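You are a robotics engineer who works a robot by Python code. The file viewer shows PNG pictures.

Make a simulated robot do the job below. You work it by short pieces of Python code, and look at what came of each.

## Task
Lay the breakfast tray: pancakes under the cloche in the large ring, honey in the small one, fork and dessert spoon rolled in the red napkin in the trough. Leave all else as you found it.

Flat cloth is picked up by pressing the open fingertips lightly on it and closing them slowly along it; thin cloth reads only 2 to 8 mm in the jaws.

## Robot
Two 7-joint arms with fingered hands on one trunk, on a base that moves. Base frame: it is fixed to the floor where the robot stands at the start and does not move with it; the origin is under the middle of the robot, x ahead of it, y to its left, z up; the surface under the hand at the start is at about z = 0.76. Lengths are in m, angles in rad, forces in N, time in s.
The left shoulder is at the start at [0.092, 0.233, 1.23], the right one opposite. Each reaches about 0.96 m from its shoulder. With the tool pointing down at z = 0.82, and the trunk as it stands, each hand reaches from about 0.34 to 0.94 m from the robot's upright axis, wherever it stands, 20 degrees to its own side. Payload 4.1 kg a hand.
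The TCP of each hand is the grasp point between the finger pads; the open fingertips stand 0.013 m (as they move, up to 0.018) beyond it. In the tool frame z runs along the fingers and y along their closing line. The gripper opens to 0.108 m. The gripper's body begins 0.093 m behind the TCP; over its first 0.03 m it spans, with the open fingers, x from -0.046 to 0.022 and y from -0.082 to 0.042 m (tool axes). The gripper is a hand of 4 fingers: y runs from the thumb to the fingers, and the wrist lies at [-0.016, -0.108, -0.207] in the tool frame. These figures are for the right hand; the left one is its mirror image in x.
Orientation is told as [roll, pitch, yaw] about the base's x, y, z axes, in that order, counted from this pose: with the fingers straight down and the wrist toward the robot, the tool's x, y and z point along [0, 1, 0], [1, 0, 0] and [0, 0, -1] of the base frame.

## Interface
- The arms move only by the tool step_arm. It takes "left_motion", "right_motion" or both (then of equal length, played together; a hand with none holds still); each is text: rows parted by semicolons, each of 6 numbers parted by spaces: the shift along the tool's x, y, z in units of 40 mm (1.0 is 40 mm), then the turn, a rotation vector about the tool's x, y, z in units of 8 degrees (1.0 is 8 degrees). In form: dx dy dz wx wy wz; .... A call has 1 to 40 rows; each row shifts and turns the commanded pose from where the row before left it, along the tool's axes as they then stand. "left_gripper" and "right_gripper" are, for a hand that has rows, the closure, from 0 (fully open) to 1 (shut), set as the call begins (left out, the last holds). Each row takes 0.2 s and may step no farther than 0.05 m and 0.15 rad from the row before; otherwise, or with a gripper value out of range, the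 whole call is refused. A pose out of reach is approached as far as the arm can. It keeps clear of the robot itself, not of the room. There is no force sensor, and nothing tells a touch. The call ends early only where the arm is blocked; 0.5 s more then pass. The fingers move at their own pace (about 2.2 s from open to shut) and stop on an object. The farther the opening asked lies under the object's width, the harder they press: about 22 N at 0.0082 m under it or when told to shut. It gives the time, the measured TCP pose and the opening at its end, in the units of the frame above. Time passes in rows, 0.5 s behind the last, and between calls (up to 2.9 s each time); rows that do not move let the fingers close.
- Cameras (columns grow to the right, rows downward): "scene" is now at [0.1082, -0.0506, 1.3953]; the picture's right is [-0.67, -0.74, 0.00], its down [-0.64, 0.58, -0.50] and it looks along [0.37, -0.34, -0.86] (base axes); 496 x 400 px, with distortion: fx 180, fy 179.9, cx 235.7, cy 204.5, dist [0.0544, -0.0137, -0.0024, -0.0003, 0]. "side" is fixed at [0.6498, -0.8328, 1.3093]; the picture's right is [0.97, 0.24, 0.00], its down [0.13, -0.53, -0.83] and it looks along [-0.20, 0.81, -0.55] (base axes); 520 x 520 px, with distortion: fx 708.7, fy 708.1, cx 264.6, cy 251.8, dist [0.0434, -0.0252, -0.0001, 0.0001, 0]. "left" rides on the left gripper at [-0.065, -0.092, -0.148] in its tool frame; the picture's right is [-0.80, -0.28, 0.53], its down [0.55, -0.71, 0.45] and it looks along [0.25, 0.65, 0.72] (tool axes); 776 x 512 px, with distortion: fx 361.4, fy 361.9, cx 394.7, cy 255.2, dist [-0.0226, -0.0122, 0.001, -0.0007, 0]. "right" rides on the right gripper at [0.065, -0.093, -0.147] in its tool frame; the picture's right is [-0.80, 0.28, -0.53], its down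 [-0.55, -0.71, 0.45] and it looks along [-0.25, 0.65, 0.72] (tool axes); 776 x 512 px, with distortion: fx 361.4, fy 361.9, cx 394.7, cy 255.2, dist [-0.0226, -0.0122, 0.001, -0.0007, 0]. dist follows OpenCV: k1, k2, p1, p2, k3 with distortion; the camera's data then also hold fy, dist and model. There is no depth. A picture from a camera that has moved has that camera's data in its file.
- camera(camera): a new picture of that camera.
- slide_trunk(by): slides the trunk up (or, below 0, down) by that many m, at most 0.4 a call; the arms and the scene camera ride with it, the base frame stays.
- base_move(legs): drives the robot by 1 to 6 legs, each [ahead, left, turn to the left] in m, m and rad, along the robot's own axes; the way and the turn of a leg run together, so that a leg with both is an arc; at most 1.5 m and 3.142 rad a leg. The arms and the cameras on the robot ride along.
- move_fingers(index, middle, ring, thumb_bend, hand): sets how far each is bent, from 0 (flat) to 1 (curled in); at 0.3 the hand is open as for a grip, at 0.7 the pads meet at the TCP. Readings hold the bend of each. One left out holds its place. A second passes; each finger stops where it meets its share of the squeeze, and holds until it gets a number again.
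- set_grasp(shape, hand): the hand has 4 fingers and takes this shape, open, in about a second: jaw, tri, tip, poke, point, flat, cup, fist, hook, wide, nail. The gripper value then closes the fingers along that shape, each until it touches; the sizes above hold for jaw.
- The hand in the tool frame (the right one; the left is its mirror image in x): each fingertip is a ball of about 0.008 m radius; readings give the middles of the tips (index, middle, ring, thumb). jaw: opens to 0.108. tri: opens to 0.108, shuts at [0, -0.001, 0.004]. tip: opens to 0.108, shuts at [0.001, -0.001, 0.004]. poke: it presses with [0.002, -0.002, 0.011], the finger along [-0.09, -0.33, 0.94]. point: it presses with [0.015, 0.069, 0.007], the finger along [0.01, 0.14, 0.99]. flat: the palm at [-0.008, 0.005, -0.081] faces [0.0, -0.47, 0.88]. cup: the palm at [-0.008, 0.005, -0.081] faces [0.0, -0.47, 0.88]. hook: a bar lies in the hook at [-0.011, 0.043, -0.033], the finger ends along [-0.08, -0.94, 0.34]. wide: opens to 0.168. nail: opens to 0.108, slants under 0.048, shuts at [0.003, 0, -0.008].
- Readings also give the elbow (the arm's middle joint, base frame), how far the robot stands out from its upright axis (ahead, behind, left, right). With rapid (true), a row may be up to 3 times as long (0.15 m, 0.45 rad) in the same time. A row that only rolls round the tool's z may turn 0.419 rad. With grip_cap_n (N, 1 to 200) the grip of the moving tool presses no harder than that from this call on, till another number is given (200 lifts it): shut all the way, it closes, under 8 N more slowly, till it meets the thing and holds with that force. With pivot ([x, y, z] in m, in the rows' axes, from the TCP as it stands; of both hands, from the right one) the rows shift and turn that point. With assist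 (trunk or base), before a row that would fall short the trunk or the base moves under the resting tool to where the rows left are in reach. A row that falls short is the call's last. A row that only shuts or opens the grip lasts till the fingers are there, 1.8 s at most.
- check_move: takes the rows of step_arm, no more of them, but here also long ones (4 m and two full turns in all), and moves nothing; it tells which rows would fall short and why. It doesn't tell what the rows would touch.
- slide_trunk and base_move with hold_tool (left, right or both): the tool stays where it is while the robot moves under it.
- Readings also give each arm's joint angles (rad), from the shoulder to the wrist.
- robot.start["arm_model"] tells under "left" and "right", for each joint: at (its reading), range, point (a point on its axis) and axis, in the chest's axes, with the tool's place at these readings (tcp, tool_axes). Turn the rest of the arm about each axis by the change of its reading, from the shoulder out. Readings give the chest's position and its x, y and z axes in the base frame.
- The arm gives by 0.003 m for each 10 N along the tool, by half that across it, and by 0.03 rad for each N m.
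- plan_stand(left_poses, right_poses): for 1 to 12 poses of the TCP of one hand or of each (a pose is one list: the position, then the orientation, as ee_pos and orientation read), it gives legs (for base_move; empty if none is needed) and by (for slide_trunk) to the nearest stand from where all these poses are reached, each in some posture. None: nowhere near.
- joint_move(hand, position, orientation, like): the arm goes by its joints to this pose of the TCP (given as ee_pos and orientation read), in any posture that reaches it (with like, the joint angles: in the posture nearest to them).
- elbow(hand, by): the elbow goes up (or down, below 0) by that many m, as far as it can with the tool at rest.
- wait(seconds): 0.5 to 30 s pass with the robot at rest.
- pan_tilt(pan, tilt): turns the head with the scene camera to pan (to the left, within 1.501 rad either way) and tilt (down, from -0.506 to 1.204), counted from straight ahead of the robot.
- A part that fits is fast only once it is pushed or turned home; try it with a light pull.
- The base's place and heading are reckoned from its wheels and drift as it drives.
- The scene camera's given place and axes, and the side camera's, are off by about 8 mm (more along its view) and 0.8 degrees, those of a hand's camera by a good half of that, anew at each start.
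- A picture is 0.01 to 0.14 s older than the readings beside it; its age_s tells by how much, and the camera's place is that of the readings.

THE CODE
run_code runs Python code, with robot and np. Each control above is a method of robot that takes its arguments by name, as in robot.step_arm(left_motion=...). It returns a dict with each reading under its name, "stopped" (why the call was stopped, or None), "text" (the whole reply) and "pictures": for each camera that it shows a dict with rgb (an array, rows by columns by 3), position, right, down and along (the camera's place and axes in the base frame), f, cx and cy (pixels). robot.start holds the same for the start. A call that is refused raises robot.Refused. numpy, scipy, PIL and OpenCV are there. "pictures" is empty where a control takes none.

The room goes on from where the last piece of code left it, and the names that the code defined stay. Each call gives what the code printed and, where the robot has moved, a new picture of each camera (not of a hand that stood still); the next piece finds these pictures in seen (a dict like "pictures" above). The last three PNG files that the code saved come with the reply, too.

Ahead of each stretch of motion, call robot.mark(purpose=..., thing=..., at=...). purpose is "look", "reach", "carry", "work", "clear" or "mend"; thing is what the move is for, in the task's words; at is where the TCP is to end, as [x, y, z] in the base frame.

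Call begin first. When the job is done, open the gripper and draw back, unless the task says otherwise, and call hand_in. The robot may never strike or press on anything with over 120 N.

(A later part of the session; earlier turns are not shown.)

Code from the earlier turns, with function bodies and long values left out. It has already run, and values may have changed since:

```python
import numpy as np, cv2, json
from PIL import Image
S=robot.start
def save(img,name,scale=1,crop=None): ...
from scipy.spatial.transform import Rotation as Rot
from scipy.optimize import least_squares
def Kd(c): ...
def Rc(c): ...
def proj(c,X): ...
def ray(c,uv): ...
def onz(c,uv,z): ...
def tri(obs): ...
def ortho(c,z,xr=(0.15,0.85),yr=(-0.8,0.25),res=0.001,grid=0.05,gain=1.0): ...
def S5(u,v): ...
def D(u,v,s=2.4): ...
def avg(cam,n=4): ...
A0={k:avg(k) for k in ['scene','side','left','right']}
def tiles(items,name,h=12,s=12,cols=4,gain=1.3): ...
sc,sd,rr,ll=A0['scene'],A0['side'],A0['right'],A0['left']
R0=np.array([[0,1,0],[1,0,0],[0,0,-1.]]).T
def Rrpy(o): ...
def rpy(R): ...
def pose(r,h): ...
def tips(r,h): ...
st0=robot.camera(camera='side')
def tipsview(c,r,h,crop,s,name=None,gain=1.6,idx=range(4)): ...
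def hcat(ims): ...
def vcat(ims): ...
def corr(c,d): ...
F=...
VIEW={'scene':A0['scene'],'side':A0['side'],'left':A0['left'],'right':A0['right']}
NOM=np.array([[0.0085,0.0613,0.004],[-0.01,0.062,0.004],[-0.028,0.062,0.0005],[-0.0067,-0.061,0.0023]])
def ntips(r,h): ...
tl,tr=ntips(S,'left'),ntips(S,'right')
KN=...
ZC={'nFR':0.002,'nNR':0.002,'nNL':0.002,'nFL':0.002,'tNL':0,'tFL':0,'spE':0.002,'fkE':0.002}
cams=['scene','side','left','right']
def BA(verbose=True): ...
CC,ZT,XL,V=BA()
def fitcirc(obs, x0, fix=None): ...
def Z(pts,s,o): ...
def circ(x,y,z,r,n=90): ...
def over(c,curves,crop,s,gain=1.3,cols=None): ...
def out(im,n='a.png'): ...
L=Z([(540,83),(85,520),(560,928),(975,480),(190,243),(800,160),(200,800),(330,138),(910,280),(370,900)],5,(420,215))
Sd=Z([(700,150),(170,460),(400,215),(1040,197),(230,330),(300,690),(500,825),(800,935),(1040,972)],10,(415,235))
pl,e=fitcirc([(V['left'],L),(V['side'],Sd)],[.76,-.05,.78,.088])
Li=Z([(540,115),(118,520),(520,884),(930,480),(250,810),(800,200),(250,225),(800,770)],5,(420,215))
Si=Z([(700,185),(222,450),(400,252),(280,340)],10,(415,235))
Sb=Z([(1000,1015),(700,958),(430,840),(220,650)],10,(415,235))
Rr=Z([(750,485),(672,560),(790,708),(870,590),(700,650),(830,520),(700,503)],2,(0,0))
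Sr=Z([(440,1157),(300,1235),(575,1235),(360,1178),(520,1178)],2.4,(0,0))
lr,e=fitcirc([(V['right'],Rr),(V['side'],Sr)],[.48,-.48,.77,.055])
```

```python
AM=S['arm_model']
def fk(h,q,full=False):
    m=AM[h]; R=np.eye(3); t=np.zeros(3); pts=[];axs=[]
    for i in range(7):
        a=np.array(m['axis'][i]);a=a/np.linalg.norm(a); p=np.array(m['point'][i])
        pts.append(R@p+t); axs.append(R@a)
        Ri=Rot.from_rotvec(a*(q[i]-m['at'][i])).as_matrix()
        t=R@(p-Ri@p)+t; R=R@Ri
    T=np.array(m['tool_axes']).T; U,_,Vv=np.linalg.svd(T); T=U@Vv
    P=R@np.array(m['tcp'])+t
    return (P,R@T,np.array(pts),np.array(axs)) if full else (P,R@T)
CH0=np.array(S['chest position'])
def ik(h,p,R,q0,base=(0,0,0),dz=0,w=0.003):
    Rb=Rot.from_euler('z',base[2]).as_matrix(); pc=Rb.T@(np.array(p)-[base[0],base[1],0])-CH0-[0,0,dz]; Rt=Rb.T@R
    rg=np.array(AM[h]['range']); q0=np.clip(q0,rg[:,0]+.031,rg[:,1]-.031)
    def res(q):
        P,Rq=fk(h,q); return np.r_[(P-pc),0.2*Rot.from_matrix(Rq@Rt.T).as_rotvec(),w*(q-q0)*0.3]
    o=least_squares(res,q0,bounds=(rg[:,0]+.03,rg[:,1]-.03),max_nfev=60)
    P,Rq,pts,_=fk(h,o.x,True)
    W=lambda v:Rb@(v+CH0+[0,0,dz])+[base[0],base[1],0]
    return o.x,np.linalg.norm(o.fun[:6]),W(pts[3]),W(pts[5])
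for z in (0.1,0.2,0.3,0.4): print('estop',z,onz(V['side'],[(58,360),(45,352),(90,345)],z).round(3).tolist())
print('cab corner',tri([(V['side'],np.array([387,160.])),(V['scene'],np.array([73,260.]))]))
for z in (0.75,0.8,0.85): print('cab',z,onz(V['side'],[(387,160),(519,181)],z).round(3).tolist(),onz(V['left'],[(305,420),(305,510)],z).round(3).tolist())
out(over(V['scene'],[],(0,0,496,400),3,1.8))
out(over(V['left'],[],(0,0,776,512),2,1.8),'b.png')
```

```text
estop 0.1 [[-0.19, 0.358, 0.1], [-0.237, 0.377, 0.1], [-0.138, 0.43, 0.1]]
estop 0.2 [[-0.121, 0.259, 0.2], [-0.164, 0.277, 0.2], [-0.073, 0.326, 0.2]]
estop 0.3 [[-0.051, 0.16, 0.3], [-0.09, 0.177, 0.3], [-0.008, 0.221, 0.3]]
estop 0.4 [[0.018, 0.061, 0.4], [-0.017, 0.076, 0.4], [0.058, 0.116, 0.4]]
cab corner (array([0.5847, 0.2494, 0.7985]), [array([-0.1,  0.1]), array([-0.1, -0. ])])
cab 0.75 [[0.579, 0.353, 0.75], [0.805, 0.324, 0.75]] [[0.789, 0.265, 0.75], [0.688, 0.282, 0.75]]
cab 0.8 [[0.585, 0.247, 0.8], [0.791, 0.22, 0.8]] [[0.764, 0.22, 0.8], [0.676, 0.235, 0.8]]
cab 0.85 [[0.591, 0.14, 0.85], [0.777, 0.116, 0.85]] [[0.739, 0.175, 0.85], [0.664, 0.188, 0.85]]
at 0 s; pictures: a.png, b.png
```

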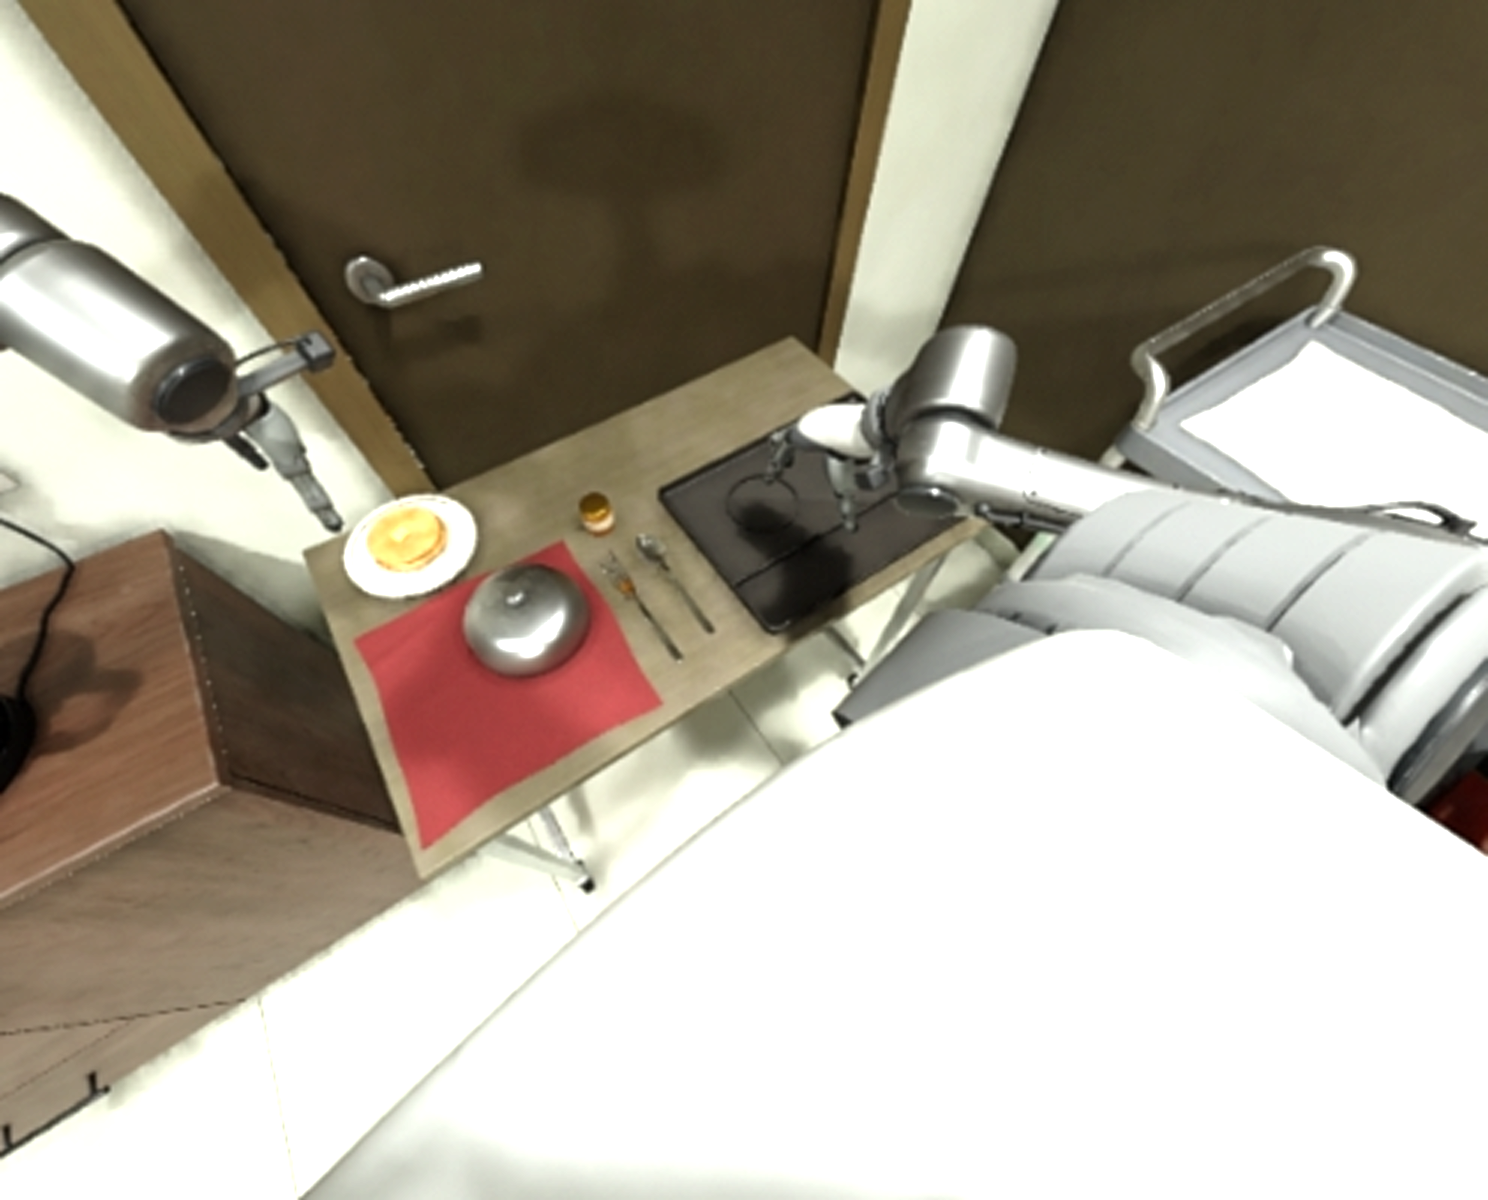

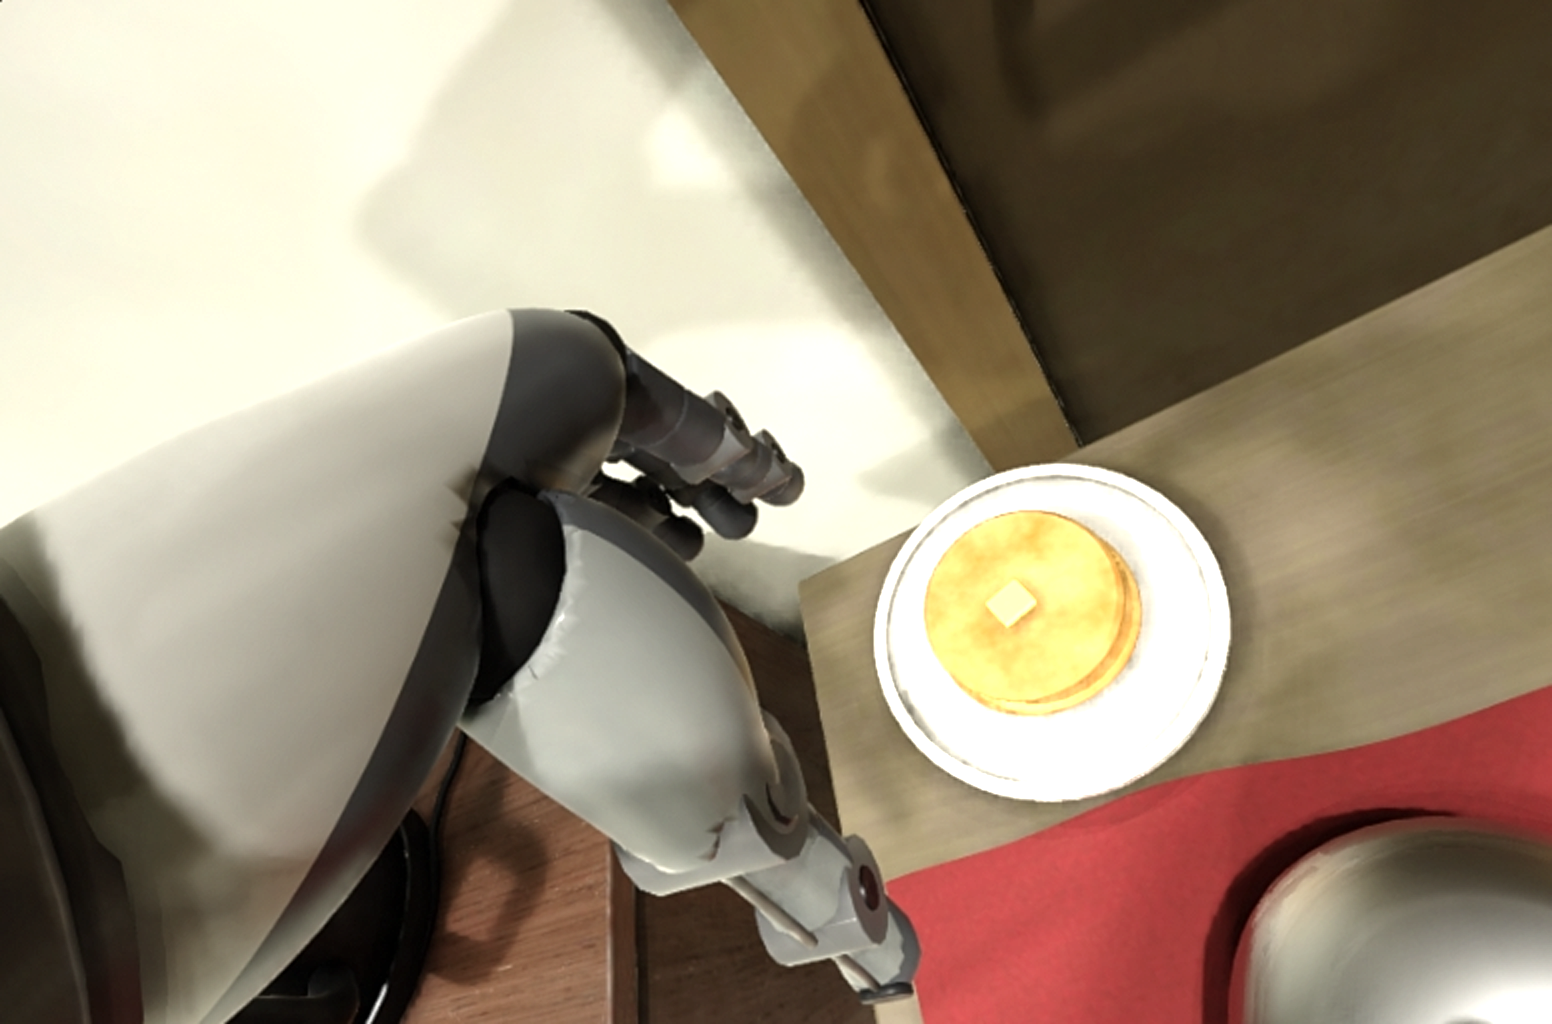

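```python
s_=V['scene']
print('leg feet',onz(s_,[(196,295),(284.5,227)],0.0))
for z in (0.1,0.2,0.3,0.4,0.5): print('base corner',z,onz(s_,[(278,238),(305,204)],z).round(3).tolist())
print('cab far',onz(s_,[(55,178)],0.8),'table corners',onz(s_,[(264,112),(327,174)],ZT))
print('kettle',onz(V['side'],[(467,120),(500,138)],0.8),onz(V['left'],[(215,430),(205,500)],0.8))
# door plane guess x~1.03 ; handle
for z in (0.95,1.0,1.05): print('handle',z,onz(s_,[(123,93),(128,99),(160,90)],z).round(3).tolist())
def frame(z,y):
    z=np.array(z,float);z/=np.linalg.norm(z); y=np.array(y,float); y=y-z*(y@z); y/=np.linalg.norm(y); return np.c_[np.cross(y,z),y,z]
def plategrip(c,ang,h,opt,tilt,lean=0):
    # ang: direction of the plate's left side
    o=np.array([np.cos(ang),np.sin(ang),0])*(1 if h=='left' else -1)
    z=-o*np.sin(tilt)+np.array([0,0,-1])*np.cos(tilt)
    R=frame(z,o if opt=='F' else -o)
    a=np.array([np.cos(ang),np.sin(ang),0]); R=Rot.from_rotvec(-a*lean).as_matrix()@R
    return np.array([c[0],c[1],0.777])+o*0.084,R
rng=np.random.default_rng(0)
def iks(h,p,R,n=12,**k):
    rg=np.array(AM[h]['range']); sols=[]
    for i in range(n):
        q0=np.array(AM[h]['at']) if i==0 else rng.uniform(rg[:,0],rg[:,1])
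        q,e,el,wr=ik(h,p,R,q0,w=0.0005,**k); sols.append((e,q,el,wr))
    return sorted(sols,key=lambda s:s[0])
for opt,tilt in (('F',.6),('T',.5)):
  for nm,c in (('pick',(.7643,-.0514)),('place',(.482,-.4816))):
    for h in ('left','right'):
        p,R=plategrip(c,np.radians(81),h,opt,tilt)
        for dz in (0,-.15):
            s=iks(h,p,R,n=6,dz=dz)[0]; print(opt,nm,h,dz,round(s[0],4),s[1].round(2),s[2].round(2),s[3].round(2))
```

```text
leg feet [[ 0.3839  0.1124  0.    ]
 [ 0.2929 -0.7279  0.    ]]
base corner 0.1 [[0.256, -0.575, 0.1], [0.299, -0.96, 0.1]]
base corner 0.2 [[0.245, -0.534, 0.2], [0.284, -0.89, 0.2]]
base corner 0.3 [[0.234, -0.494, 0.3], [0.27, -0.819, 0.3]]
base corner 0.4 [[0.223, -0.453, 0.4], [0.256, -0.749, 0.4]]
base corner 0.5 [[0.212, -0.412, 0.5], [0.242, -0.679, 0.5]]
cab far [[0.9788 0.1845 0.8   ]] table corners [[ 0.7353 -0.8208  0.759 ]
 [ 0.2338 -0.6916  0.759 ]]
kettle [[0.7099 0.4525 0.8   ]
 [0.7666 0.3827 0.8   ]] [[0.8186 0.3832 0.8   ]
 [0.7367 0.3998 0.8   ]]
handle 0.95 [[1.061, -0.238, 0.95], [1.006, -0.233, 0.95], [0.974, -0.369, 0.95]]
handle 1.0 [[0.956, -0.217, 1.0], [0.907, -0.212, 1.0], [0.879, -0.333, 1.0]]
handle 1.05 [[0.851, -0.195, 1.05], [0.808, -0.192, 1.05], [0.783, -0.297, 1.05]]
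F pick left 0 0.0085 [ 1.27  0.08 -0.13  0.11 -2.83  1.3  -1.53] [0.46 0.17 1.12] [0.75 0.06 1.01]
F pick left -0.15 0.0 [ 1.42  0.29 -1.03  0.42 -1.89  1.55 -1.35] [0.47 0.21 1.03] [0.77 0.06 1.01]
F pick right 0 0.0 [ 1.35  0.47 -1.83  0.63 -1.2   1.12 -1.05] [ 0.46 -0.29  1.15] [ 0.73 -0.16  1.01]
F pick right -0.15 0.0 [ 1.03  0.34 -0.52  1.23  0.79 -1.98  2.4 ] [ 0.43 -0.29  0.91] [ 0.73 -0.16  1.01]
F place left 0 0.0349 [ 1.45 -0.37 -1.61  0.88  1.44 -1.17  2.97] [ 0.37 -0.01  1.12] [ 0.47 -0.32  1.01]
F place left -0.15 0.008 [ 1.81 -0.37 -1.49  0.82  1.76 -1.36  2.92] [ 0.36 -0.04  1.07] [ 0.48 -0.36  1.01]
F place right 0 0.0 [ 0.08  0.71  0.19  1.71  0.67 -1.88  1.68] [ 0.13 -0.49  0.93] [ 0.45 -0.59  1.01]
F place right -0.15 0.0 [ 0.09  1.09  0.17  1.92  1.14 -1.98  1.98] [ 0.13 -0.58  0.89] [ 0.45 -0.59  1.01]
T pick left 0 0.0475 [1.22 0.08 2.54 0.34 2.07 1.42 0.86] [0.44 0.22 1.06] [0.76 0.22 0.93]
T pick left -0.15 0.0178 [ 1.39  0.31 -2.54  0.32  0.82  1.42  1.08] [0.46 0.25 0.98] [0.8  0.22 0.91]
T pick right 0 0.0 [ 0.96  0.33 -0.21  0.49  1.66 -1.34 -1.62] [ 0.42 -0.3   1.04] [ 0.74 -0.33  0.91]
T pick right -0.15 0.0 [ 0.92  0.6  -0.47  1.12  1.88 -1.22 -1.13] [ 0.4  -0.39  0.91] [ 0.74 -0.33  0.91]
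T place left 0 0.0 [ 1.12 -0.27 -1.69  0.49 -0.13  0.59  1.24] [0.36 0.05 1.02] [ 0.54 -0.21  0.91]
T place left -0.15 0.0 [ 1.45 -0.02 -1.72  1.04 -0.01  0.34  1.44] [0.44 0.1  0.99] [ 0.54 -0.21  0.91]
T place right 0 0.0 [ 0.88  1.08 -1.95  0.4  -2.83 -1.78 -2.36] [ 0.3  -0.53  1.11] [ 0.45 -0.76  0.91]
T place right -0.15 0.0 [ 1.4   1.37 -2.41  0.9  -2.74 -1.68 -2.34] [ 0.29 -0.56  1.12] [ 0.45 -0.76  0.91]
at 0 s; pictures: none, as the robot has not moved
```

```python
def armcaps(h,q,base=(0,0,0),dz=0):
    P,R,pts,ax=fk(h,q,True); Rb=Rot.from_euler('z',base[2]).as_matrix()
    W=lambda v:Rb@(v+CH0+[0,0,dz])+[base[0],base[1],0]
    a5=ax[4]*np.sign(ax[4]@(pts[5]-pts[4])); fe=pts[4]+a5*(a5@(pts[5]-pts[4]))
    o=(fe-pts[5]);o/=np.linalg.norm(o); a7=pts[6]-pts[5];a7/=np.linalg.norm(a7)
    sx=-1 if h=='left' else 1
    return {'upper':(W(pts[1]),W(pts[3]),.06),'fore':(W(pts[4]),W(fe),.04),'j6':(W(pts[5]),W(fe+o*.01),.04),'j7':(W(pts[5]-a7*.025),W(pts[6]),.04),
     'cam':(W(P+R@[.07*sx,-.10,-.157]),W(pts[6]),.02),'palm':(W(P+R@[-.012*sx,-.05,-.12]),W(P+R@[-.012*sx,.01,-.075]),.035)}
def capcurves(c,caps):
    o=[]
    for a,b,r in caps.values():
        pts=[]
        for X in (a,b):
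            d=X-c['position'];d/=np.linalg.norm(d);u=np.cross(d,[0,0,1]);u/=np.linalg.norm(u);v=np.cross(d,u);t=np.linspace(0,6.28,50)
            pts.append(X+r*(np.outer(np.cos(t),u)+np.outer(np.sin(t),v)))
        o.append(np.vstack(pts+[np.linspace(a,b,20)]))
    return o
out(hcat([over(s_,capcurves(s_,armcaps('right',AM['right']['at']))[1:],(250,90,400,200),6,1.3),over(s_,capcurves(s_,armcaps('left',AM['left']['at']))[1:],(0,60,130,190),6,1.3)]))
r=robot.check_move(left_motion='0 0 1 0 0 0;0 0 1 0 0 0'); print(r)
Tr=np.array([D(*p,2) for p in [(400,520),(550,400),(680,297),(250,655),(800,385),(760,345)]])
Ts=np.array([D(*p) for p in [(400,960),(600,1020),(780,1075)]])
for z in (.775,.78,.785): print(z,onz(V['right'],Tr,z)[:,:2].round(4).tolist(),onz(V['side'],Ts,z)[:,:2].round(4).tolist())
```

```text
{'stopped': None, 'text': 'every row is in reach\nleft fingertips at the last pose, as now bent (base frame): [[0.745, -0.023, 0.902], [0.746, -0.004, 0.902], [0.746, 0.014, 0.906], [0.623, -0.007, 0.904]]', 'every row is in reach': '', 'left fingertips at the last pose, as now bent (base frame)': [[0.745, -0.023, 0.902], [0.746, -0.004, 0.902], [0.746, 0.014, 0.906], [0.623, -0.007, 0.904]], 'pictures': {}}
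0.775 [[0.41, -0.3384], [0.4912, -0.3514], [0.5972, -0.3682], [0.3495, -0.3318], [0.5987, -0.4471], [0.6054, -0.4171]] [[0.4183, -0.3379], [0.512, -0.3503], [0.5902, -0.3609]]
0.78 [[0.4076, -0.3393], [0.4872, -0.352], [0.591, -0.3685], [0.3483, -0.3328], [0.5925, -0.4459], [0.5991, -0.4164]] [[0.4204, -0.3425], [0.5133, -0.3548], [0.5908, -0.3654]]
0.785 [[0.4052, -0.3402], [0.4832, -0.3526], [0.5849, -0.3688], [0.3471, -0.3338], [0.5864, -0.4446], [0.5929, -0.4157]] [[0.4226, -0.3472], [0.5146, -0.3594], [0.5914, -0.3699]]
at 0 s; pictures: scene, side, a.png
```

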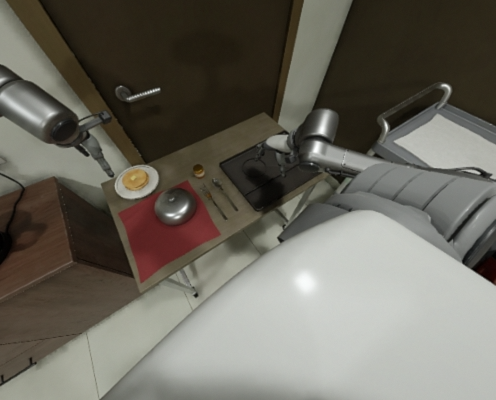

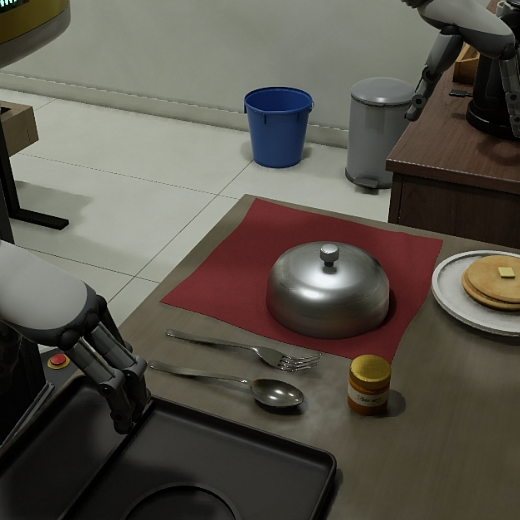

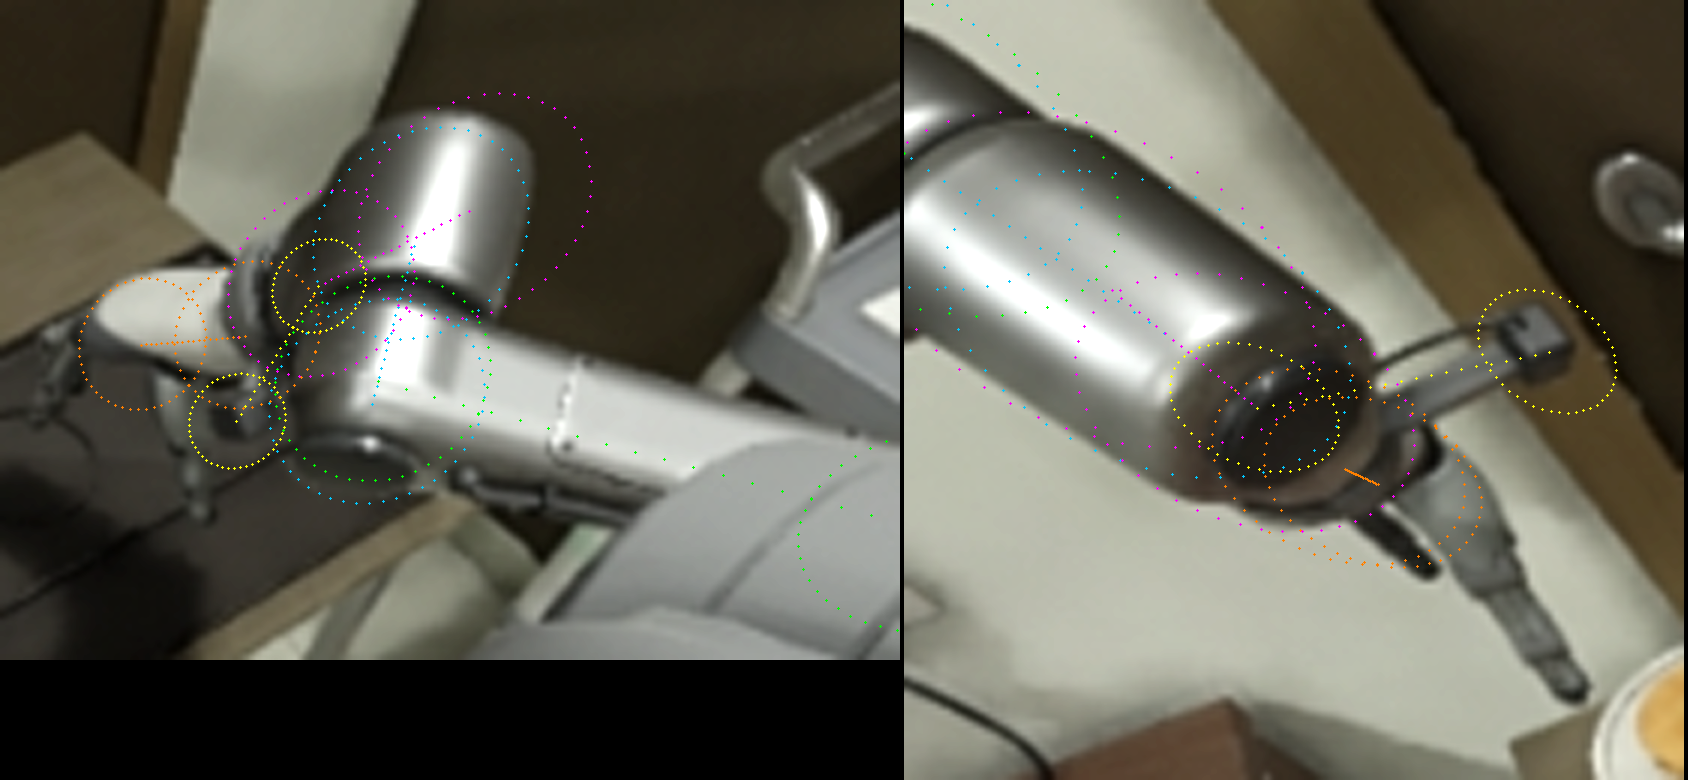

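```python
def armcaps(h,q,base=(0,0,0),dz=0):
    P,R,pts,ax=fk(h,q,True); Rb=Rot.from_euler('z',base[2]).as_matrix()
    W=lambda v:Rb@(v+CH0+[0,0,dz])+[base[0],base[1],0]
    a5=ax[4]*np.sign(ax[4]@(pts[5]-pts[4])); fe=pts[4]+a5*(a5@(pts[5]-pts[4]))
    o=(fe-pts[5]);o/=np.linalg.norm(o); sx=-1 if h=='left' else 1
    return {'upper':(W(pts[1]),W(pts[3]),.06),'fore':(W(pts[4]),W(fe),.04),'j6':(W(pts[5]-o*.01),W(fe+o*.015),.042),'j7':(W(pts[5]),W(pts[6]),.04),
     'cam':(W(P+R@[.07*sx,-.10,-.157]),W(pts[6]),.02),'palm':(W(P+R@[-.012*sx,-.05,-.12]),W(P+R@[-.012*sx,.01,-.075]),.035)}
def cyl(X,x,y,r,z1,z0=0):
    dr=np.hypot(X[:,0]-x,X[:,1]-y)-r; dz=np.maximum(X[:,2]-z1,z0-X[:,2]); return np.minimum(np.maximum(dr,dz),0)+np.hypot(np.maximum(dr,0),np.maximum(dz,0))
TA=np.radians(-9.1); EX=np.array([np.cos(TA),np.sin(TA),0]); EY=np.array([-np.sin(TA),np.cos(TA),0]); EZ=np.array([0,0,1.])
def box(X,u0,u1,v0,v1,z0,z1):
    U=np.c_[X@EX,X@EY,X[:,2]]; d=np.maximum(U-[u1,v1,z1],[u0,v0,z0]-U); return np.minimum(d.max(1),0)+np.linalg.norm(np.maximum(d,0),axis=1)
OB={'table':lambda X:box(X,.337,.857,-.69,.208,.72,ZT),'cab':lambda X:box(X,.538,.95,.335,1.2,0,.8),'kettle':lambda X:cyl(X,.79,.47,.1,1.05),
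 'wall':lambda X:.945-X@EX,'handle':lambda X:box(X,.88,.96,-.21,-.04,.96,1.06),'cloche':lambda X:np.minimum(cyl(X,.5468,-.1034,.078,.815),cyl(X,.5468,-.1034,.012,.839)),
 'honey':lambda X:cyl(X,.621,-.2745,.023,.81),'tray':lambda X:box(X,.345,.647,-.69,-.27,.7,.78)}
def clear(h,q,**k):
    best=(9,'')
    for n,(a,b,r) in armcaps(h,q,**k).items():
        X=np.linspace(a,b,12)
        for on,f in OB.items():
            d=f(X).min()-r
            if d<best[0]: best=(round(d,3),n+'-'+on)
    return best
def pg(c,ang,h,tilt,yaw=0,lean=0,rad=0.085):
    s=1 if h=='left' else -1
    o=np.array([np.cos(ang),np.sin(ang),0])*s
    o2=Rot.from_euler('z',s*yaw).apply(o)
    R=frame(-o2*np.sin(tilt)-EZ*np.cos(tilt),-o2); R=Rot.from_rotvec(-s*o2*lean).as_matrix()@R
    return np.array(c)+o*rad,R
PC=np.array([.7643,-.0514,.780]); RC=np.array([.4823,-.4816,.784])
d=np.radians
for dz in (-.1,-.2):
  for ang in (85,95,105):
    for h in ('left','right'):
        p,R=pg(PC,d(ang),h,d(24),d(8),d(5))
        ss=iks(h,p,R,n=10,dz=dz); o=[]
        for sg in (1,-1):
            s=[x for x in ss if x[1][5]*sg>0]
            if s: s=s[0]; o.append('%.4f %s %s'%(s[0],s[1].round(2),clear(h,s[1],dz=dz)))
        print(dz,ang,h,' | '.join(o))
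```

```text
-0.1 85 left 0.0000 [ 1.12  0.38 -1.07  0.41 -0.72  1.16  1.34] (np.float64(0.014), 'j6-cab') | 0.0000 [ 1.49  0.38 -2.04  0.5  -2.83 -1.07 -1.86] (np.float64(0.059), 'palm-table')
-0.1 85 right 0.0000 [ 0.84  0.2   0.41  0.77 -2.15  1.53  1.54] (np.float64(0.022), 'fore-honey') | 0.0000 [ 1.56  0.03  2.26  0.8  -0.78 -1.61 -2.09] (np.float64(0.041), 'j6-handle')
-0.1 95 left 0.0000 [ 1.37 -0.29  1.97  1.09  2.73  1.69  0.98] (np.float64(0.022), 'j6-cab') | 0.0000 [ 1.18  0.66 -1.21  1.18  2.27 -0.63 -1.18] (np.float64(0.059), 'palm-table')
-0.1 95 right 0.0000 [ 1.43  0.48 -2.05  0.41 -2.83 -1.24 -1.91] (np.float64(0.015), 'j6-handle')
-0.1 105 left 0.0000 [ 1.51  0.71 -2.07  1.47  1.27  0.3   0.29] (np.float64(0.059), 'palm-table') | 0.0000 [ 1.53  0.67 -1.9   1.19 -2.83 -0.36 -1.85] (np.float64(0.059), 'palm-table')
-0.1 105 right 0.0185 [ 1.31  0.42 -2.54  0.31  0.76  1.41  0.93] (np.float64(0.013), 'j6-handle') | 0.0162 [ 1.2   0.34 -0.23  0.36  1.58 -1.53 -1.72] (np.float64(0.013), 'j6-handle')
-0.2 85 left 0.0000 [ 1.73 -0.05  2.54  1.04  2.1   1.66  0.82] (np.float64(0.028), 'j6-cab') | 0.0000 [ 1.7   0.49 -2.18  0.71 -2.69 -1.04 -1.82] (np.float64(0.059), 'palm-table')
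-0.2 85 right 0.0000 [ 1.76  0.75 -2.54  1.3   0.97  0.86  0.72] (np.float64(0.035), 'j6-honey') | 0.0000 [ 1.68  0.79 -2.05  1.04 -2.83 -0.82 -1.81] (np.float64(0.046), 'cam-honey')
-0.2 95 left 0.0000 [ 1.37  0.76 -1.67  1.12 -0.12  0.62  1.44] (np.float64(0.014), 'j6-cab') | 0.0000 [ 1.72  0.66 -2.01  1.08 -2.83 -0.66 -1.75] (np.float64(0.059), 'palm-table')
-0.2 95 right 0.0000 [1.67 0.11 2.53 1.01 2.   1.75 0.75] (np.float64(0.031), 'j6-handle') | 0.0000 [ 1.13  0.67 -0.69  1.    2.05 -1.24 -1.25] (np.float64(0.039), 'j6-handle')
-0.2 105 left 0.0000 [ 1.76 -0.37  2.33  1.51  2.55  1.68  0.93] (np.float64(0.029), 'j6-cab') | 0.0000 [ 1.75  0.74 -2.    1.31 -2.79 -0.37 -1.73] (np.float64(0.059), 'palm-table')
-0.2 105 right 0.0035 [1.45 0.29 2.53 0.35 1.94 1.72 0.99] (np.float64(-0.003), 'j6-handle') | 0.0031 [ 1.32  0.38 -0.19  0.36  1.57 -1.65 -1.6 ] (np.float64(-0.003), 'j6-handle')
at 0 s; pictures: none, as the robot has not moved
```

```python
def vline(obs):
    A=[];b=[]
    for c,uvs in obs:
        v=ray(c,np.array(uvs,float))
        for w in v:
            n=np.array([-w[1],w[0]]);n/=np.linalg.norm(n);A.append(n);b.append(n@c['position'][:2])
    A=np.array(A);b=np.array(b);x=np.linalg.lstsq(A,b,rcond=None)[0]; return x,A@x-b
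e1=vline([(V['left'],[(430,0),(541,222)]),(s_,[(40,0),(143,163)])]); print(e1,e1[0]@EX[:2])
e2=vline([(V['left'],[(334,0),(496,235)]),(s_,[(0,19),(132,165)])]); print(e2,e2[0]@EX[:2])
def onu(c,uv,u):
    v=ray(c,np.array(uv,float)); t=(u-c['position']@EX)/(v@EX); return c['position']+v*t[:,None]
ud=e1[0]@EX[:2]
print('rose',onu(s_,[(122,92)],ud+.015),'lever',onu(s_,[(128,99),(160,90)],ud-.045),onu(s_,[(128,99),(160,90)],ud-.045)@EY)
```

```text
(array([ 0.852, -0.127]), array([-0.0016,  0.0007,  0.0054, -0.0046])) 0.8614182219200499
(array([ 0.4373, -0.0639]), array([ 0.0117,  0.0118, -0.0197, -0.0037])) 0.4418611143849599
rose [[ 0.8563 -0.1953  1.0509]] lever [[ 0.7965 -0.1893  1.0556]
 [ 0.7794 -0.2958  1.052 ]] [-0.0609 -0.1688]
at 0 s; pictures: none, as the robot has not moved
```

```python
from scipy.spatial.transform import Slerp
from scipy.interpolate import CubicSpline, PchipInterpolator
OB['handle']=lambda X:box(X,.82,.96,-.19,-.03,1.0,1.08); OB['wall']=lambda X:.89-X@EX
def rows_of(p0,R0_,poses):
    o=[];p,R=p0,R0_
    for P,Q in poses:
        dd=R.T@(P-p)/.04; w=Rot.from_matrix(R.T@Q).as_rotvec()/np.radians(8)
        o.append(' '.join('%.4f'%v for v in np.r_[dd,w])); p,R=P,Q
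    return ';'.join(o)
def cm_tips(h,rows):
    r=robot.check_move(**{h+'_motion':rows}); k=[k for k in r if 'fingertips' in k and k.startswith(h)][0]; return np.array(r[k]),r['text']
for h in ('left','right'):
    for rows in ('0 0 0 0 0 0','0 0 -2 0 0 0','1 0 0 0 0 5','0 0 -50 0 0 0'):
        try: print(h,rows,cm_tips(h,rows))
        except Exception as e: print(h,rows,'ERR',e, robot.check_move(**{h+'_motion':rows})['text'])
```

```text
left 0 0 0 0 0 0 (array([[ 0.745, -0.023,  0.982],
       [ 0.746, -0.004,  0.982],
       [ 0.746,  0.014,  0.986],
       [ 0.623, -0.007,  0.984]]), 'every row is in reach\nleft fingertips at the last pose, as now bent (base frame): [[0.745, -0.023, 0.982], [0.746, -0.004, 0.982], [0.746, 0.014, 0.986], [0.623, -0.007, 0.984]]')
left 0 0 -2 0 0 0 (array([[ 0.745, -0.023,  1.062],
       [ 0.746, -0.004,  1.062],
       [ 0.746,  0.014,  1.066],
       [ 0.623, -0.007,  1.064]]), 'every row is in reach\nleft fingertips at the last pose, as now bent (base frame): [[0.745, -0.023, 1.062], [0.746, -0.004, 1.062], [0.746, 0.014, 1.066], [0.623, -0.007, 1.064]]')
left 1 0 0 0 0 5 (array([[ 0.725, -0.02 ,  0.982],
       [ 0.738, -0.006,  0.982],
       [ 0.749,  0.008,  0.986],
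       [ 0.641,  0.071,  0.984]]), 'every row is in reach\nleft fingertips at the last pose, as now bent (base frame): [[0.725, -0.02, 0.982], [0.738, -0.006, 0.982], [0.749, 0.008, 0.986], [0.641, 0.071, 0.984]]')
Traceback (most recent call last):
  File "code13", line 16, in <module>
    except Exception as e: print(h,rows,'ERR',e, robot.check_move(**{h+'_motion':rows})['text'])
                                                 ~~~~~~~~~~~~~~~~^^^^^^^^^^^^^^^^^^^^^^
Refused: -50.0 is not a number from -37.5 to 37.5
at 0 s; pictures: scene, side
```

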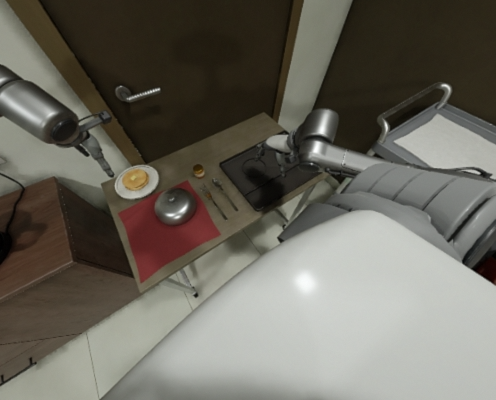

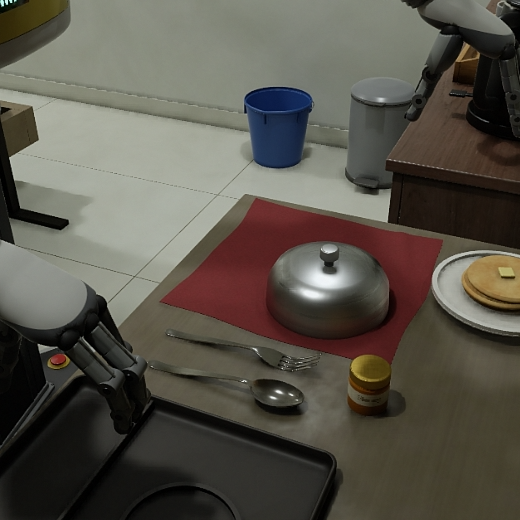

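```python
def get_cmd(h,r):
    t0,_=cm_tips(h,'0 0 0 0 0 0'); cols=[]
    for rows in ('37 0 0 0 0 0','0 37 0 0 0 0','0 0 -37 0 0 0'):
        t,_=cm_tips(h,rows); cols.append((t-t0).mean(0)/1.48)
    M=np.array(cols).T*[1,1,-1]; U,_,W=np.linalg.svd(M); R=U@W
    t1,_=cm_tips(h,'0 0 0 0 0 22.5'); t2,_=cm_tips(h,'0 0 0 22.5 0 0');t3,_=cm_tips(h,'0 0 0 0 22.5 0')
    return (t0+t1+t2+t3).mean(0)/4,R
CMD={h:get_cmd(h,S) for h in ('left','right')}
for h in CMD: print(h,CMD[h][0],rpy(CMD[h][1]))
def path(start,wps,v=0.04,w=0.12,n=None,ease=True):
    # smooth path through waypoints [(p,R)]
    P=np.array([start[0]]+[x[0] for x in wps]); Rs=Rot.from_matrix([start[1]]+[x[1] for x in wps])
    seg=np.maximum(np.linalg.norm(np.diff(P,axis=0),axis=1)/v,(Rs[:-1].inv()*Rs[1:]).magnitude()/w)+1e-6
    T=np.r_[0,np.cumsum(seg)]
    fp=PchipInterpolator(T,P) if len(T)>2 else (lambda t:np.array([P[0]+(P[1]-P[0])*x/T[1] for x in t])); fr=Slerp(T,Rs)
    N=n or max(1,int(np.ceil(T[-1]+(1.5 if ease and T[-1]>1 else 0))))
    while True:
        wt=np.ones(N)
        if ease and N>=4: wt[0]=wt[-1]=.45; wt[1]=wt[-2]=.85
        t=np.clip(np.cumsum(wt)/wt.sum()*T[-1],0,T[-1]); pp=fp(t); rr_=fr(t)
        ra=Rot.concatenate([Rs[0],rr_])
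        ok=np.linalg.norm(np.diff(np.vstack([P[0],pp]),axis=0),axis=1).max()<.0495 and (ra[:-1].inv()*ra[1:]).magnitude().max()<.148
        if ok or n: break
        N+=1
    return list(zip(pp,rr_.as_matrix()))
def sim(h,poses,q,dz=0,show=3,base=(0,0,0)):
    q=np.array(q); 
    for i,(p,R) in enumerate(poses):
        q,e,el,wr=ik(h,p,R,q,dz=dz,base=base)
        if i%show==0 or i==len(poses)-1: print(i,'%.3f'%e,q.round(2),el.round(2),*clear(h,q,dz=dz,base=base))
    return q
TILT=d(23)
def grips(c,psi=0):
    return {'left':pg(c,d(98)+psi,'left',TILT,d(10),d(4)),'right':pg(c,d(86)+psi,'right',TILT,d(8),d(4))}
DZ=-.12
G=grips(PC); up=np.array([0,0,.04-DZ])
PA={}
for h in ('left','right'):
    tgt=(G[h][0]+up,G[h][1])
    if h=='left': w_=[tgt]
    else:
        mid=Slerp([0,1],Rot.from_matrix([CMD[h][1],tgt[1]]))(.45).as_matrix(); w_=[(np.array([.54,-.32,.95]),mid),tgt]
    PA[h]=path(CMD[h],w_,n=16); print(h,tgt[0],rpy(tgt[1]))
    q=sim(h,PA[h],AM[h]['at'])
    print('lowered',clear(h,q,dz=DZ-.04))
    cp=[grips(PC+(RC-PC)*t+[0,0,.1*min(1,4*t,4*(1-t))],d(-18)*t)[h] for t in np.linspace(0,1,17)]
    sim(h,cp,q,dz=DZ,show=2)
    print(robot.check_move(**{h+'_motion':rows_of(*CMD[h],PA[h]+[(p-[0,0,DZ],R) for p,R in cp])})['text'])
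```

```text
left [ 0.684 -0.014  0.986] [-0.     -0.0007  0.0007]
right [ 0.378 -0.445  0.885] [-0.0003  0.      0.0007]
left [0.7525 0.0328 0.94  ] [ 0.0758 -0.4004 -1.2862]
0 0.000 [ 1.49  0.6  -1.29  1.47 -2.16  1.28 -1.91] [0.47 0.32 1.23] 0.158 palm-handle
3 0.000 [ 1.43  0.69 -1.29  1.51 -2.17  1.04 -2.14] [0.45 0.36 1.22] 0.159 palm-wall
6 0.000 [ 1.36  0.75 -1.29  1.47 -2.05  0.75 -2.49] [0.44 0.39 1.2 ] 0.149 palm-wall
9 0.006 [ 1.48  0.8  -1.63  1.38 -1.57  0.31 -2.97] [0.44 0.39 1.24] 0.142 palm-wall
12 0.000 [ 1.89  0.53 -2.45  1.19 -2.09 -0.5  -2.03] [0.46 0.27 1.35] 0.129 palm-wall
15 0.000 [ 1.81  0.5  -2.45  1.02 -2.21 -0.74 -2.05] [0.46 0.27 1.32] 0.12 palm-wall
lowered (np.float64(0.06), 'palm-table')
0 0.000 [ 1.73  0.47 -2.43  0.96 -2.21 -0.74 -2.08] [0.47 0.26 1.16] 0.06 palm-table
2 0.000 [ 1.87  0.47 -2.41  1.14 -2.17 -0.65 -2.1 ] [0.46 0.25 1.22] 0.11 palm-table
4 0.000 [ 2.    0.45 -2.38  1.25 -2.13 -0.6  -2.07] [0.45 0.22 1.26] 0.123 palm-cloche
6 0.000 [ 2.02  0.39 -2.32  1.29 -2.09 -0.53 -2.1 ] [0.44 0.2  1.27] 0.109 palm-cloche
8 0.000 [ 2.05  0.32 -2.27  1.31 -2.05 -0.47 -2.12] [0.44 0.17 1.27] 0.107 palm-cloche
10 0.000 [ 2.07  0.23 -2.21  1.29 -2.03 -0.42 -2.11] [0.43 0.13 1.26] 0.107 palm-cloche
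12 0.000 [ 2.1   0.13 -2.17  1.25 -2.01 -0.39 -2.09] [0.42 0.09 1.26] 0.115 palm-honey
14 0.000 [ 2.02 -0.02 -2.14  1.14 -2.   -0.35 -2.12] [0.42 0.05 1.21] 0.088 palm-honey
16 0.000 [ 1.95 -0.2  -2.15  0.96 -2.03 -0.34 -2.08] [0.4  0.   1.16] 0.043 palm-tray
every row is in reach
left fingertips at the last pose, as now bent (base frame): [[0.486, -0.455, 0.924], [0.505, -0.456, 0.926], [0.522, -0.455, 0.931], [0.505, -0.342, 0.88]]
right [ 0.7584 -0.1362  0.94  ] [-0.0758 -0.4004  1.391 ]
0 0.000 [-0.59  1.34  0.05  2.48  0.57 -0.9   0.88] [-0.02 -0.61  1.14] 0.152 palm-tray
3 0.000 [-0.23  1.46 -0.15  2.43  0.79 -0.77  0.72] [ 0.06 -0.62  1.16] 0.192 palm-tray
6 0.000 [ 0.22  1.36 -0.41  2.29  1.08 -0.74  0.34] [ 0.15 -0.61  1.13] 0.192 palm-honey
9 0.000 [ 0.53  1.15 -0.56  2.04  1.37 -0.78 -0.1 ] [ 0.24 -0.57  1.09] 0.127 palm-handle
12 0.000 [ 0.76  0.89 -0.59  1.68  1.65 -0.92 -0.6 ] [ 0.33 -0.49  1.07] 0.06 palm-handle
15 0.000 [ 0.94  0.66 -0.57  1.25  1.8  -1.11 -1.01] [ 0.4  -0.41  1.07] 0.006 j6-handle
lowered (np.float64(0.044), 'j6-handle')
0 0.000 [ 0.91  0.63 -0.58  1.19  1.8  -1.09 -1.09] [ 0.39 -0.4   0.93] 0.042 j6-handle
2 0.000 [ 0.82  0.81 -0.52  1.46  1.82 -1.08 -0.93] [ 0.35 -0.47  0.95] 0.058 j7-handle
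4 0.000 [ 0.75  0.98 -0.43  1.64  1.89 -1.09 -0.83] [ 0.31 -0.52  0.97] 0.079 palm-handle
6 0.000 [ 0.61  1.1  -0.34  1.73  1.96 -1.08 -0.85] [ 0.26 -0.56  0.98] 0.109 palm-handle
8 0.000 [ 0.45  1.21 -0.22  1.79  2.05 -1.07 -0.91] [ 0.21 -0.58  0.99] 0.129 palm-honey
10 0.000 [ 0.26  1.3  -0.07  1.8   2.15 -1.08 -0.99] [ 0.16 -0.6   1.  ] 0.141 palm-tray
12 0.000 [ 0.06  1.36  0.11  1.78  2.24 -1.12 -1.08] [ 0.11 -0.61  1.02] 0.142 palm-tray
14 0.000 [-0.13  1.31  0.22  1.71  2.26 -1.17 -1.23] [ 0.07 -0.61  1.  ] 0.092 palm-tray
16 0.000 [-0.23  1.25  0.28  1.58  2.26 -1.24 -1.38] [ 0.05 -0.61  0.98] 0.043 palm-tray
every row is in reach
right fingertips at the last pose, as now bent (base frame): [[0.47, -0.505, 0.924], [0.487, -0.514, 0.926], [0.501, -0.524, 0.931], [0.43, -0.613, 0.879]]
at 0 s; pictures: scene, side
```

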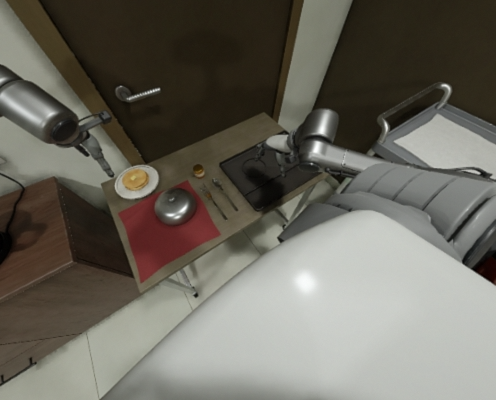

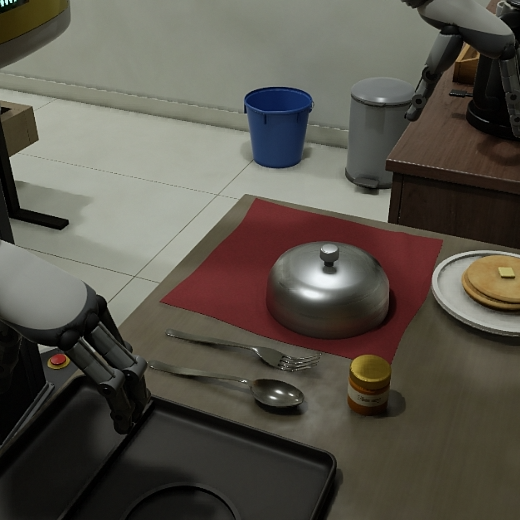

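```python
LAST=S; LOG=[]
def cal(c,name):
    c=dict(c); c['name']=name; o=corr(c,CC[name]); o['raw']=c; return o
def rep(r):
    global LAST; LAST=r; LOG.append(r)
    print('t',r['t'],'stopped',r['stopped'],'chest',r.get('chest position'))
    for h in ('left','right'):
        if h+'_ee_pos' not in r: continue
        p,R=pose(r,h); dz=r['chest position'][2]-CH0[2]
        print(h,p,'err',np.round((p-CMD[h][0])*1000,1),'rot',np.round(Rot.from_matrix(R@CMD[h][1].T).as_rotvec(),3),'w',r[h+'_gripper_width'],'bend',r[h+'_bend'],'q',np.round(r[h+'_joint angles'],2),*clear(h,r[h+'_joint angles'],dz=dz))
    if r['stopped']: print(r['text'])
def go(left=None,right=None,lg=None,rg=None,check=True,**kw):
    a={}; n=max(len(left or []),len(right or []))
    for h,ps in (('left',left),('right',right)):
        if ps:
            ps=list(ps)+[ps[-1]]*(n-len(ps)); a[h+'_motion']=rows_of(*CMD[h],ps)
    if check:
        t=robot.check_move(**a)['text']
        if not t.startswith('every row is in reach'): raise RuntimeError(t)
    if lg is not None:a['left_gripper']=lg
    if rg is not None:a['right_gripper']=rg
    r=robot.step_arm(**a,**kw)
    for h,ps in (('left',left),('right',right)):
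        if ps: CMD[h]=ps[-1]
    rep(r)
    if r['stopped']: raise RuntimeError('stopped')
    return r
def snap(n=1): return {k:cal(avg(k,n),k) for k in cams}
def mark(p,t,at): robot.mark(purpose=p,thing=t,at=[round(float(x),3) for x in at])
TILT=d(25)
def grips(c,psi=0):
    return {'left':pg(c,d(96)+psi,'left',TILT,d(8),d(4),rad=.087),'right':pg(c,d(86)+psi,'right',TILT,d(8),d(4),rad=.087)}
PC=np.array([.7643,-.0514,.785]); G=grips(PC); up=np.array([-.045,0,.055-DZ])
tl_=(G['left'][0]+up,G['left'][1]); tr_=(G['right'][0]+up,G['right'][1])
mid=Slerp([0,1],Rot.from_matrix([CMD['right'][1],tr_[1]]))(.45).as_matrix()
pl_=path(CMD['left'],[tl_],n=16); pr_=path(CMD['right'],[(np.array([.52,-.32,.95]),mid),tr_],n=16)
mark('reach','plate of pancakes',G['right'][0])
r=go(pl_,pr_,0.8,0.8)
for h in ('left','right'): print(h,'lowered',clear(h,r[h+'_joint angles'],dz=r['chest position'][2]-CH0[2]+DZ), get_cmd(h,r)[0]-CMD[h][0])
```

```text
t 5.3 stopped None chest [0.0053, -0.0002, 1.211]
left [0.7098 0.0337 0.962 ] err [-0.4 -1.4  2. ] rot [-0.001  0.002 -0.002] w 0.0214 bend [0.62, 0.62, 0.62, 0.62] q [ 1.83  0.66 -2.28  1.25 -2.35 -0.66 -2.11] 0.148 j6-kettle
right [ 0.7128 -0.1376  0.9599] err [-0.4  0.6 -0.1] rot [-0.003  0.002  0.001] w 0.0217 bend [0.62, 0.62, 0.62, 0.62] q [ 0.8   0.72 -0.46  1.54  1.73 -1.11 -0.85] 0.059 palm-handle
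left lowered (np.float64(0.126), 'palm-table') [-0.0002  0.0003  0.0005]
right lowered (np.float64(0.059), 'j6-handle') [-0.0007 -0.0002  0.    ]
at 5 s; pictures: scene, right, left, side
```

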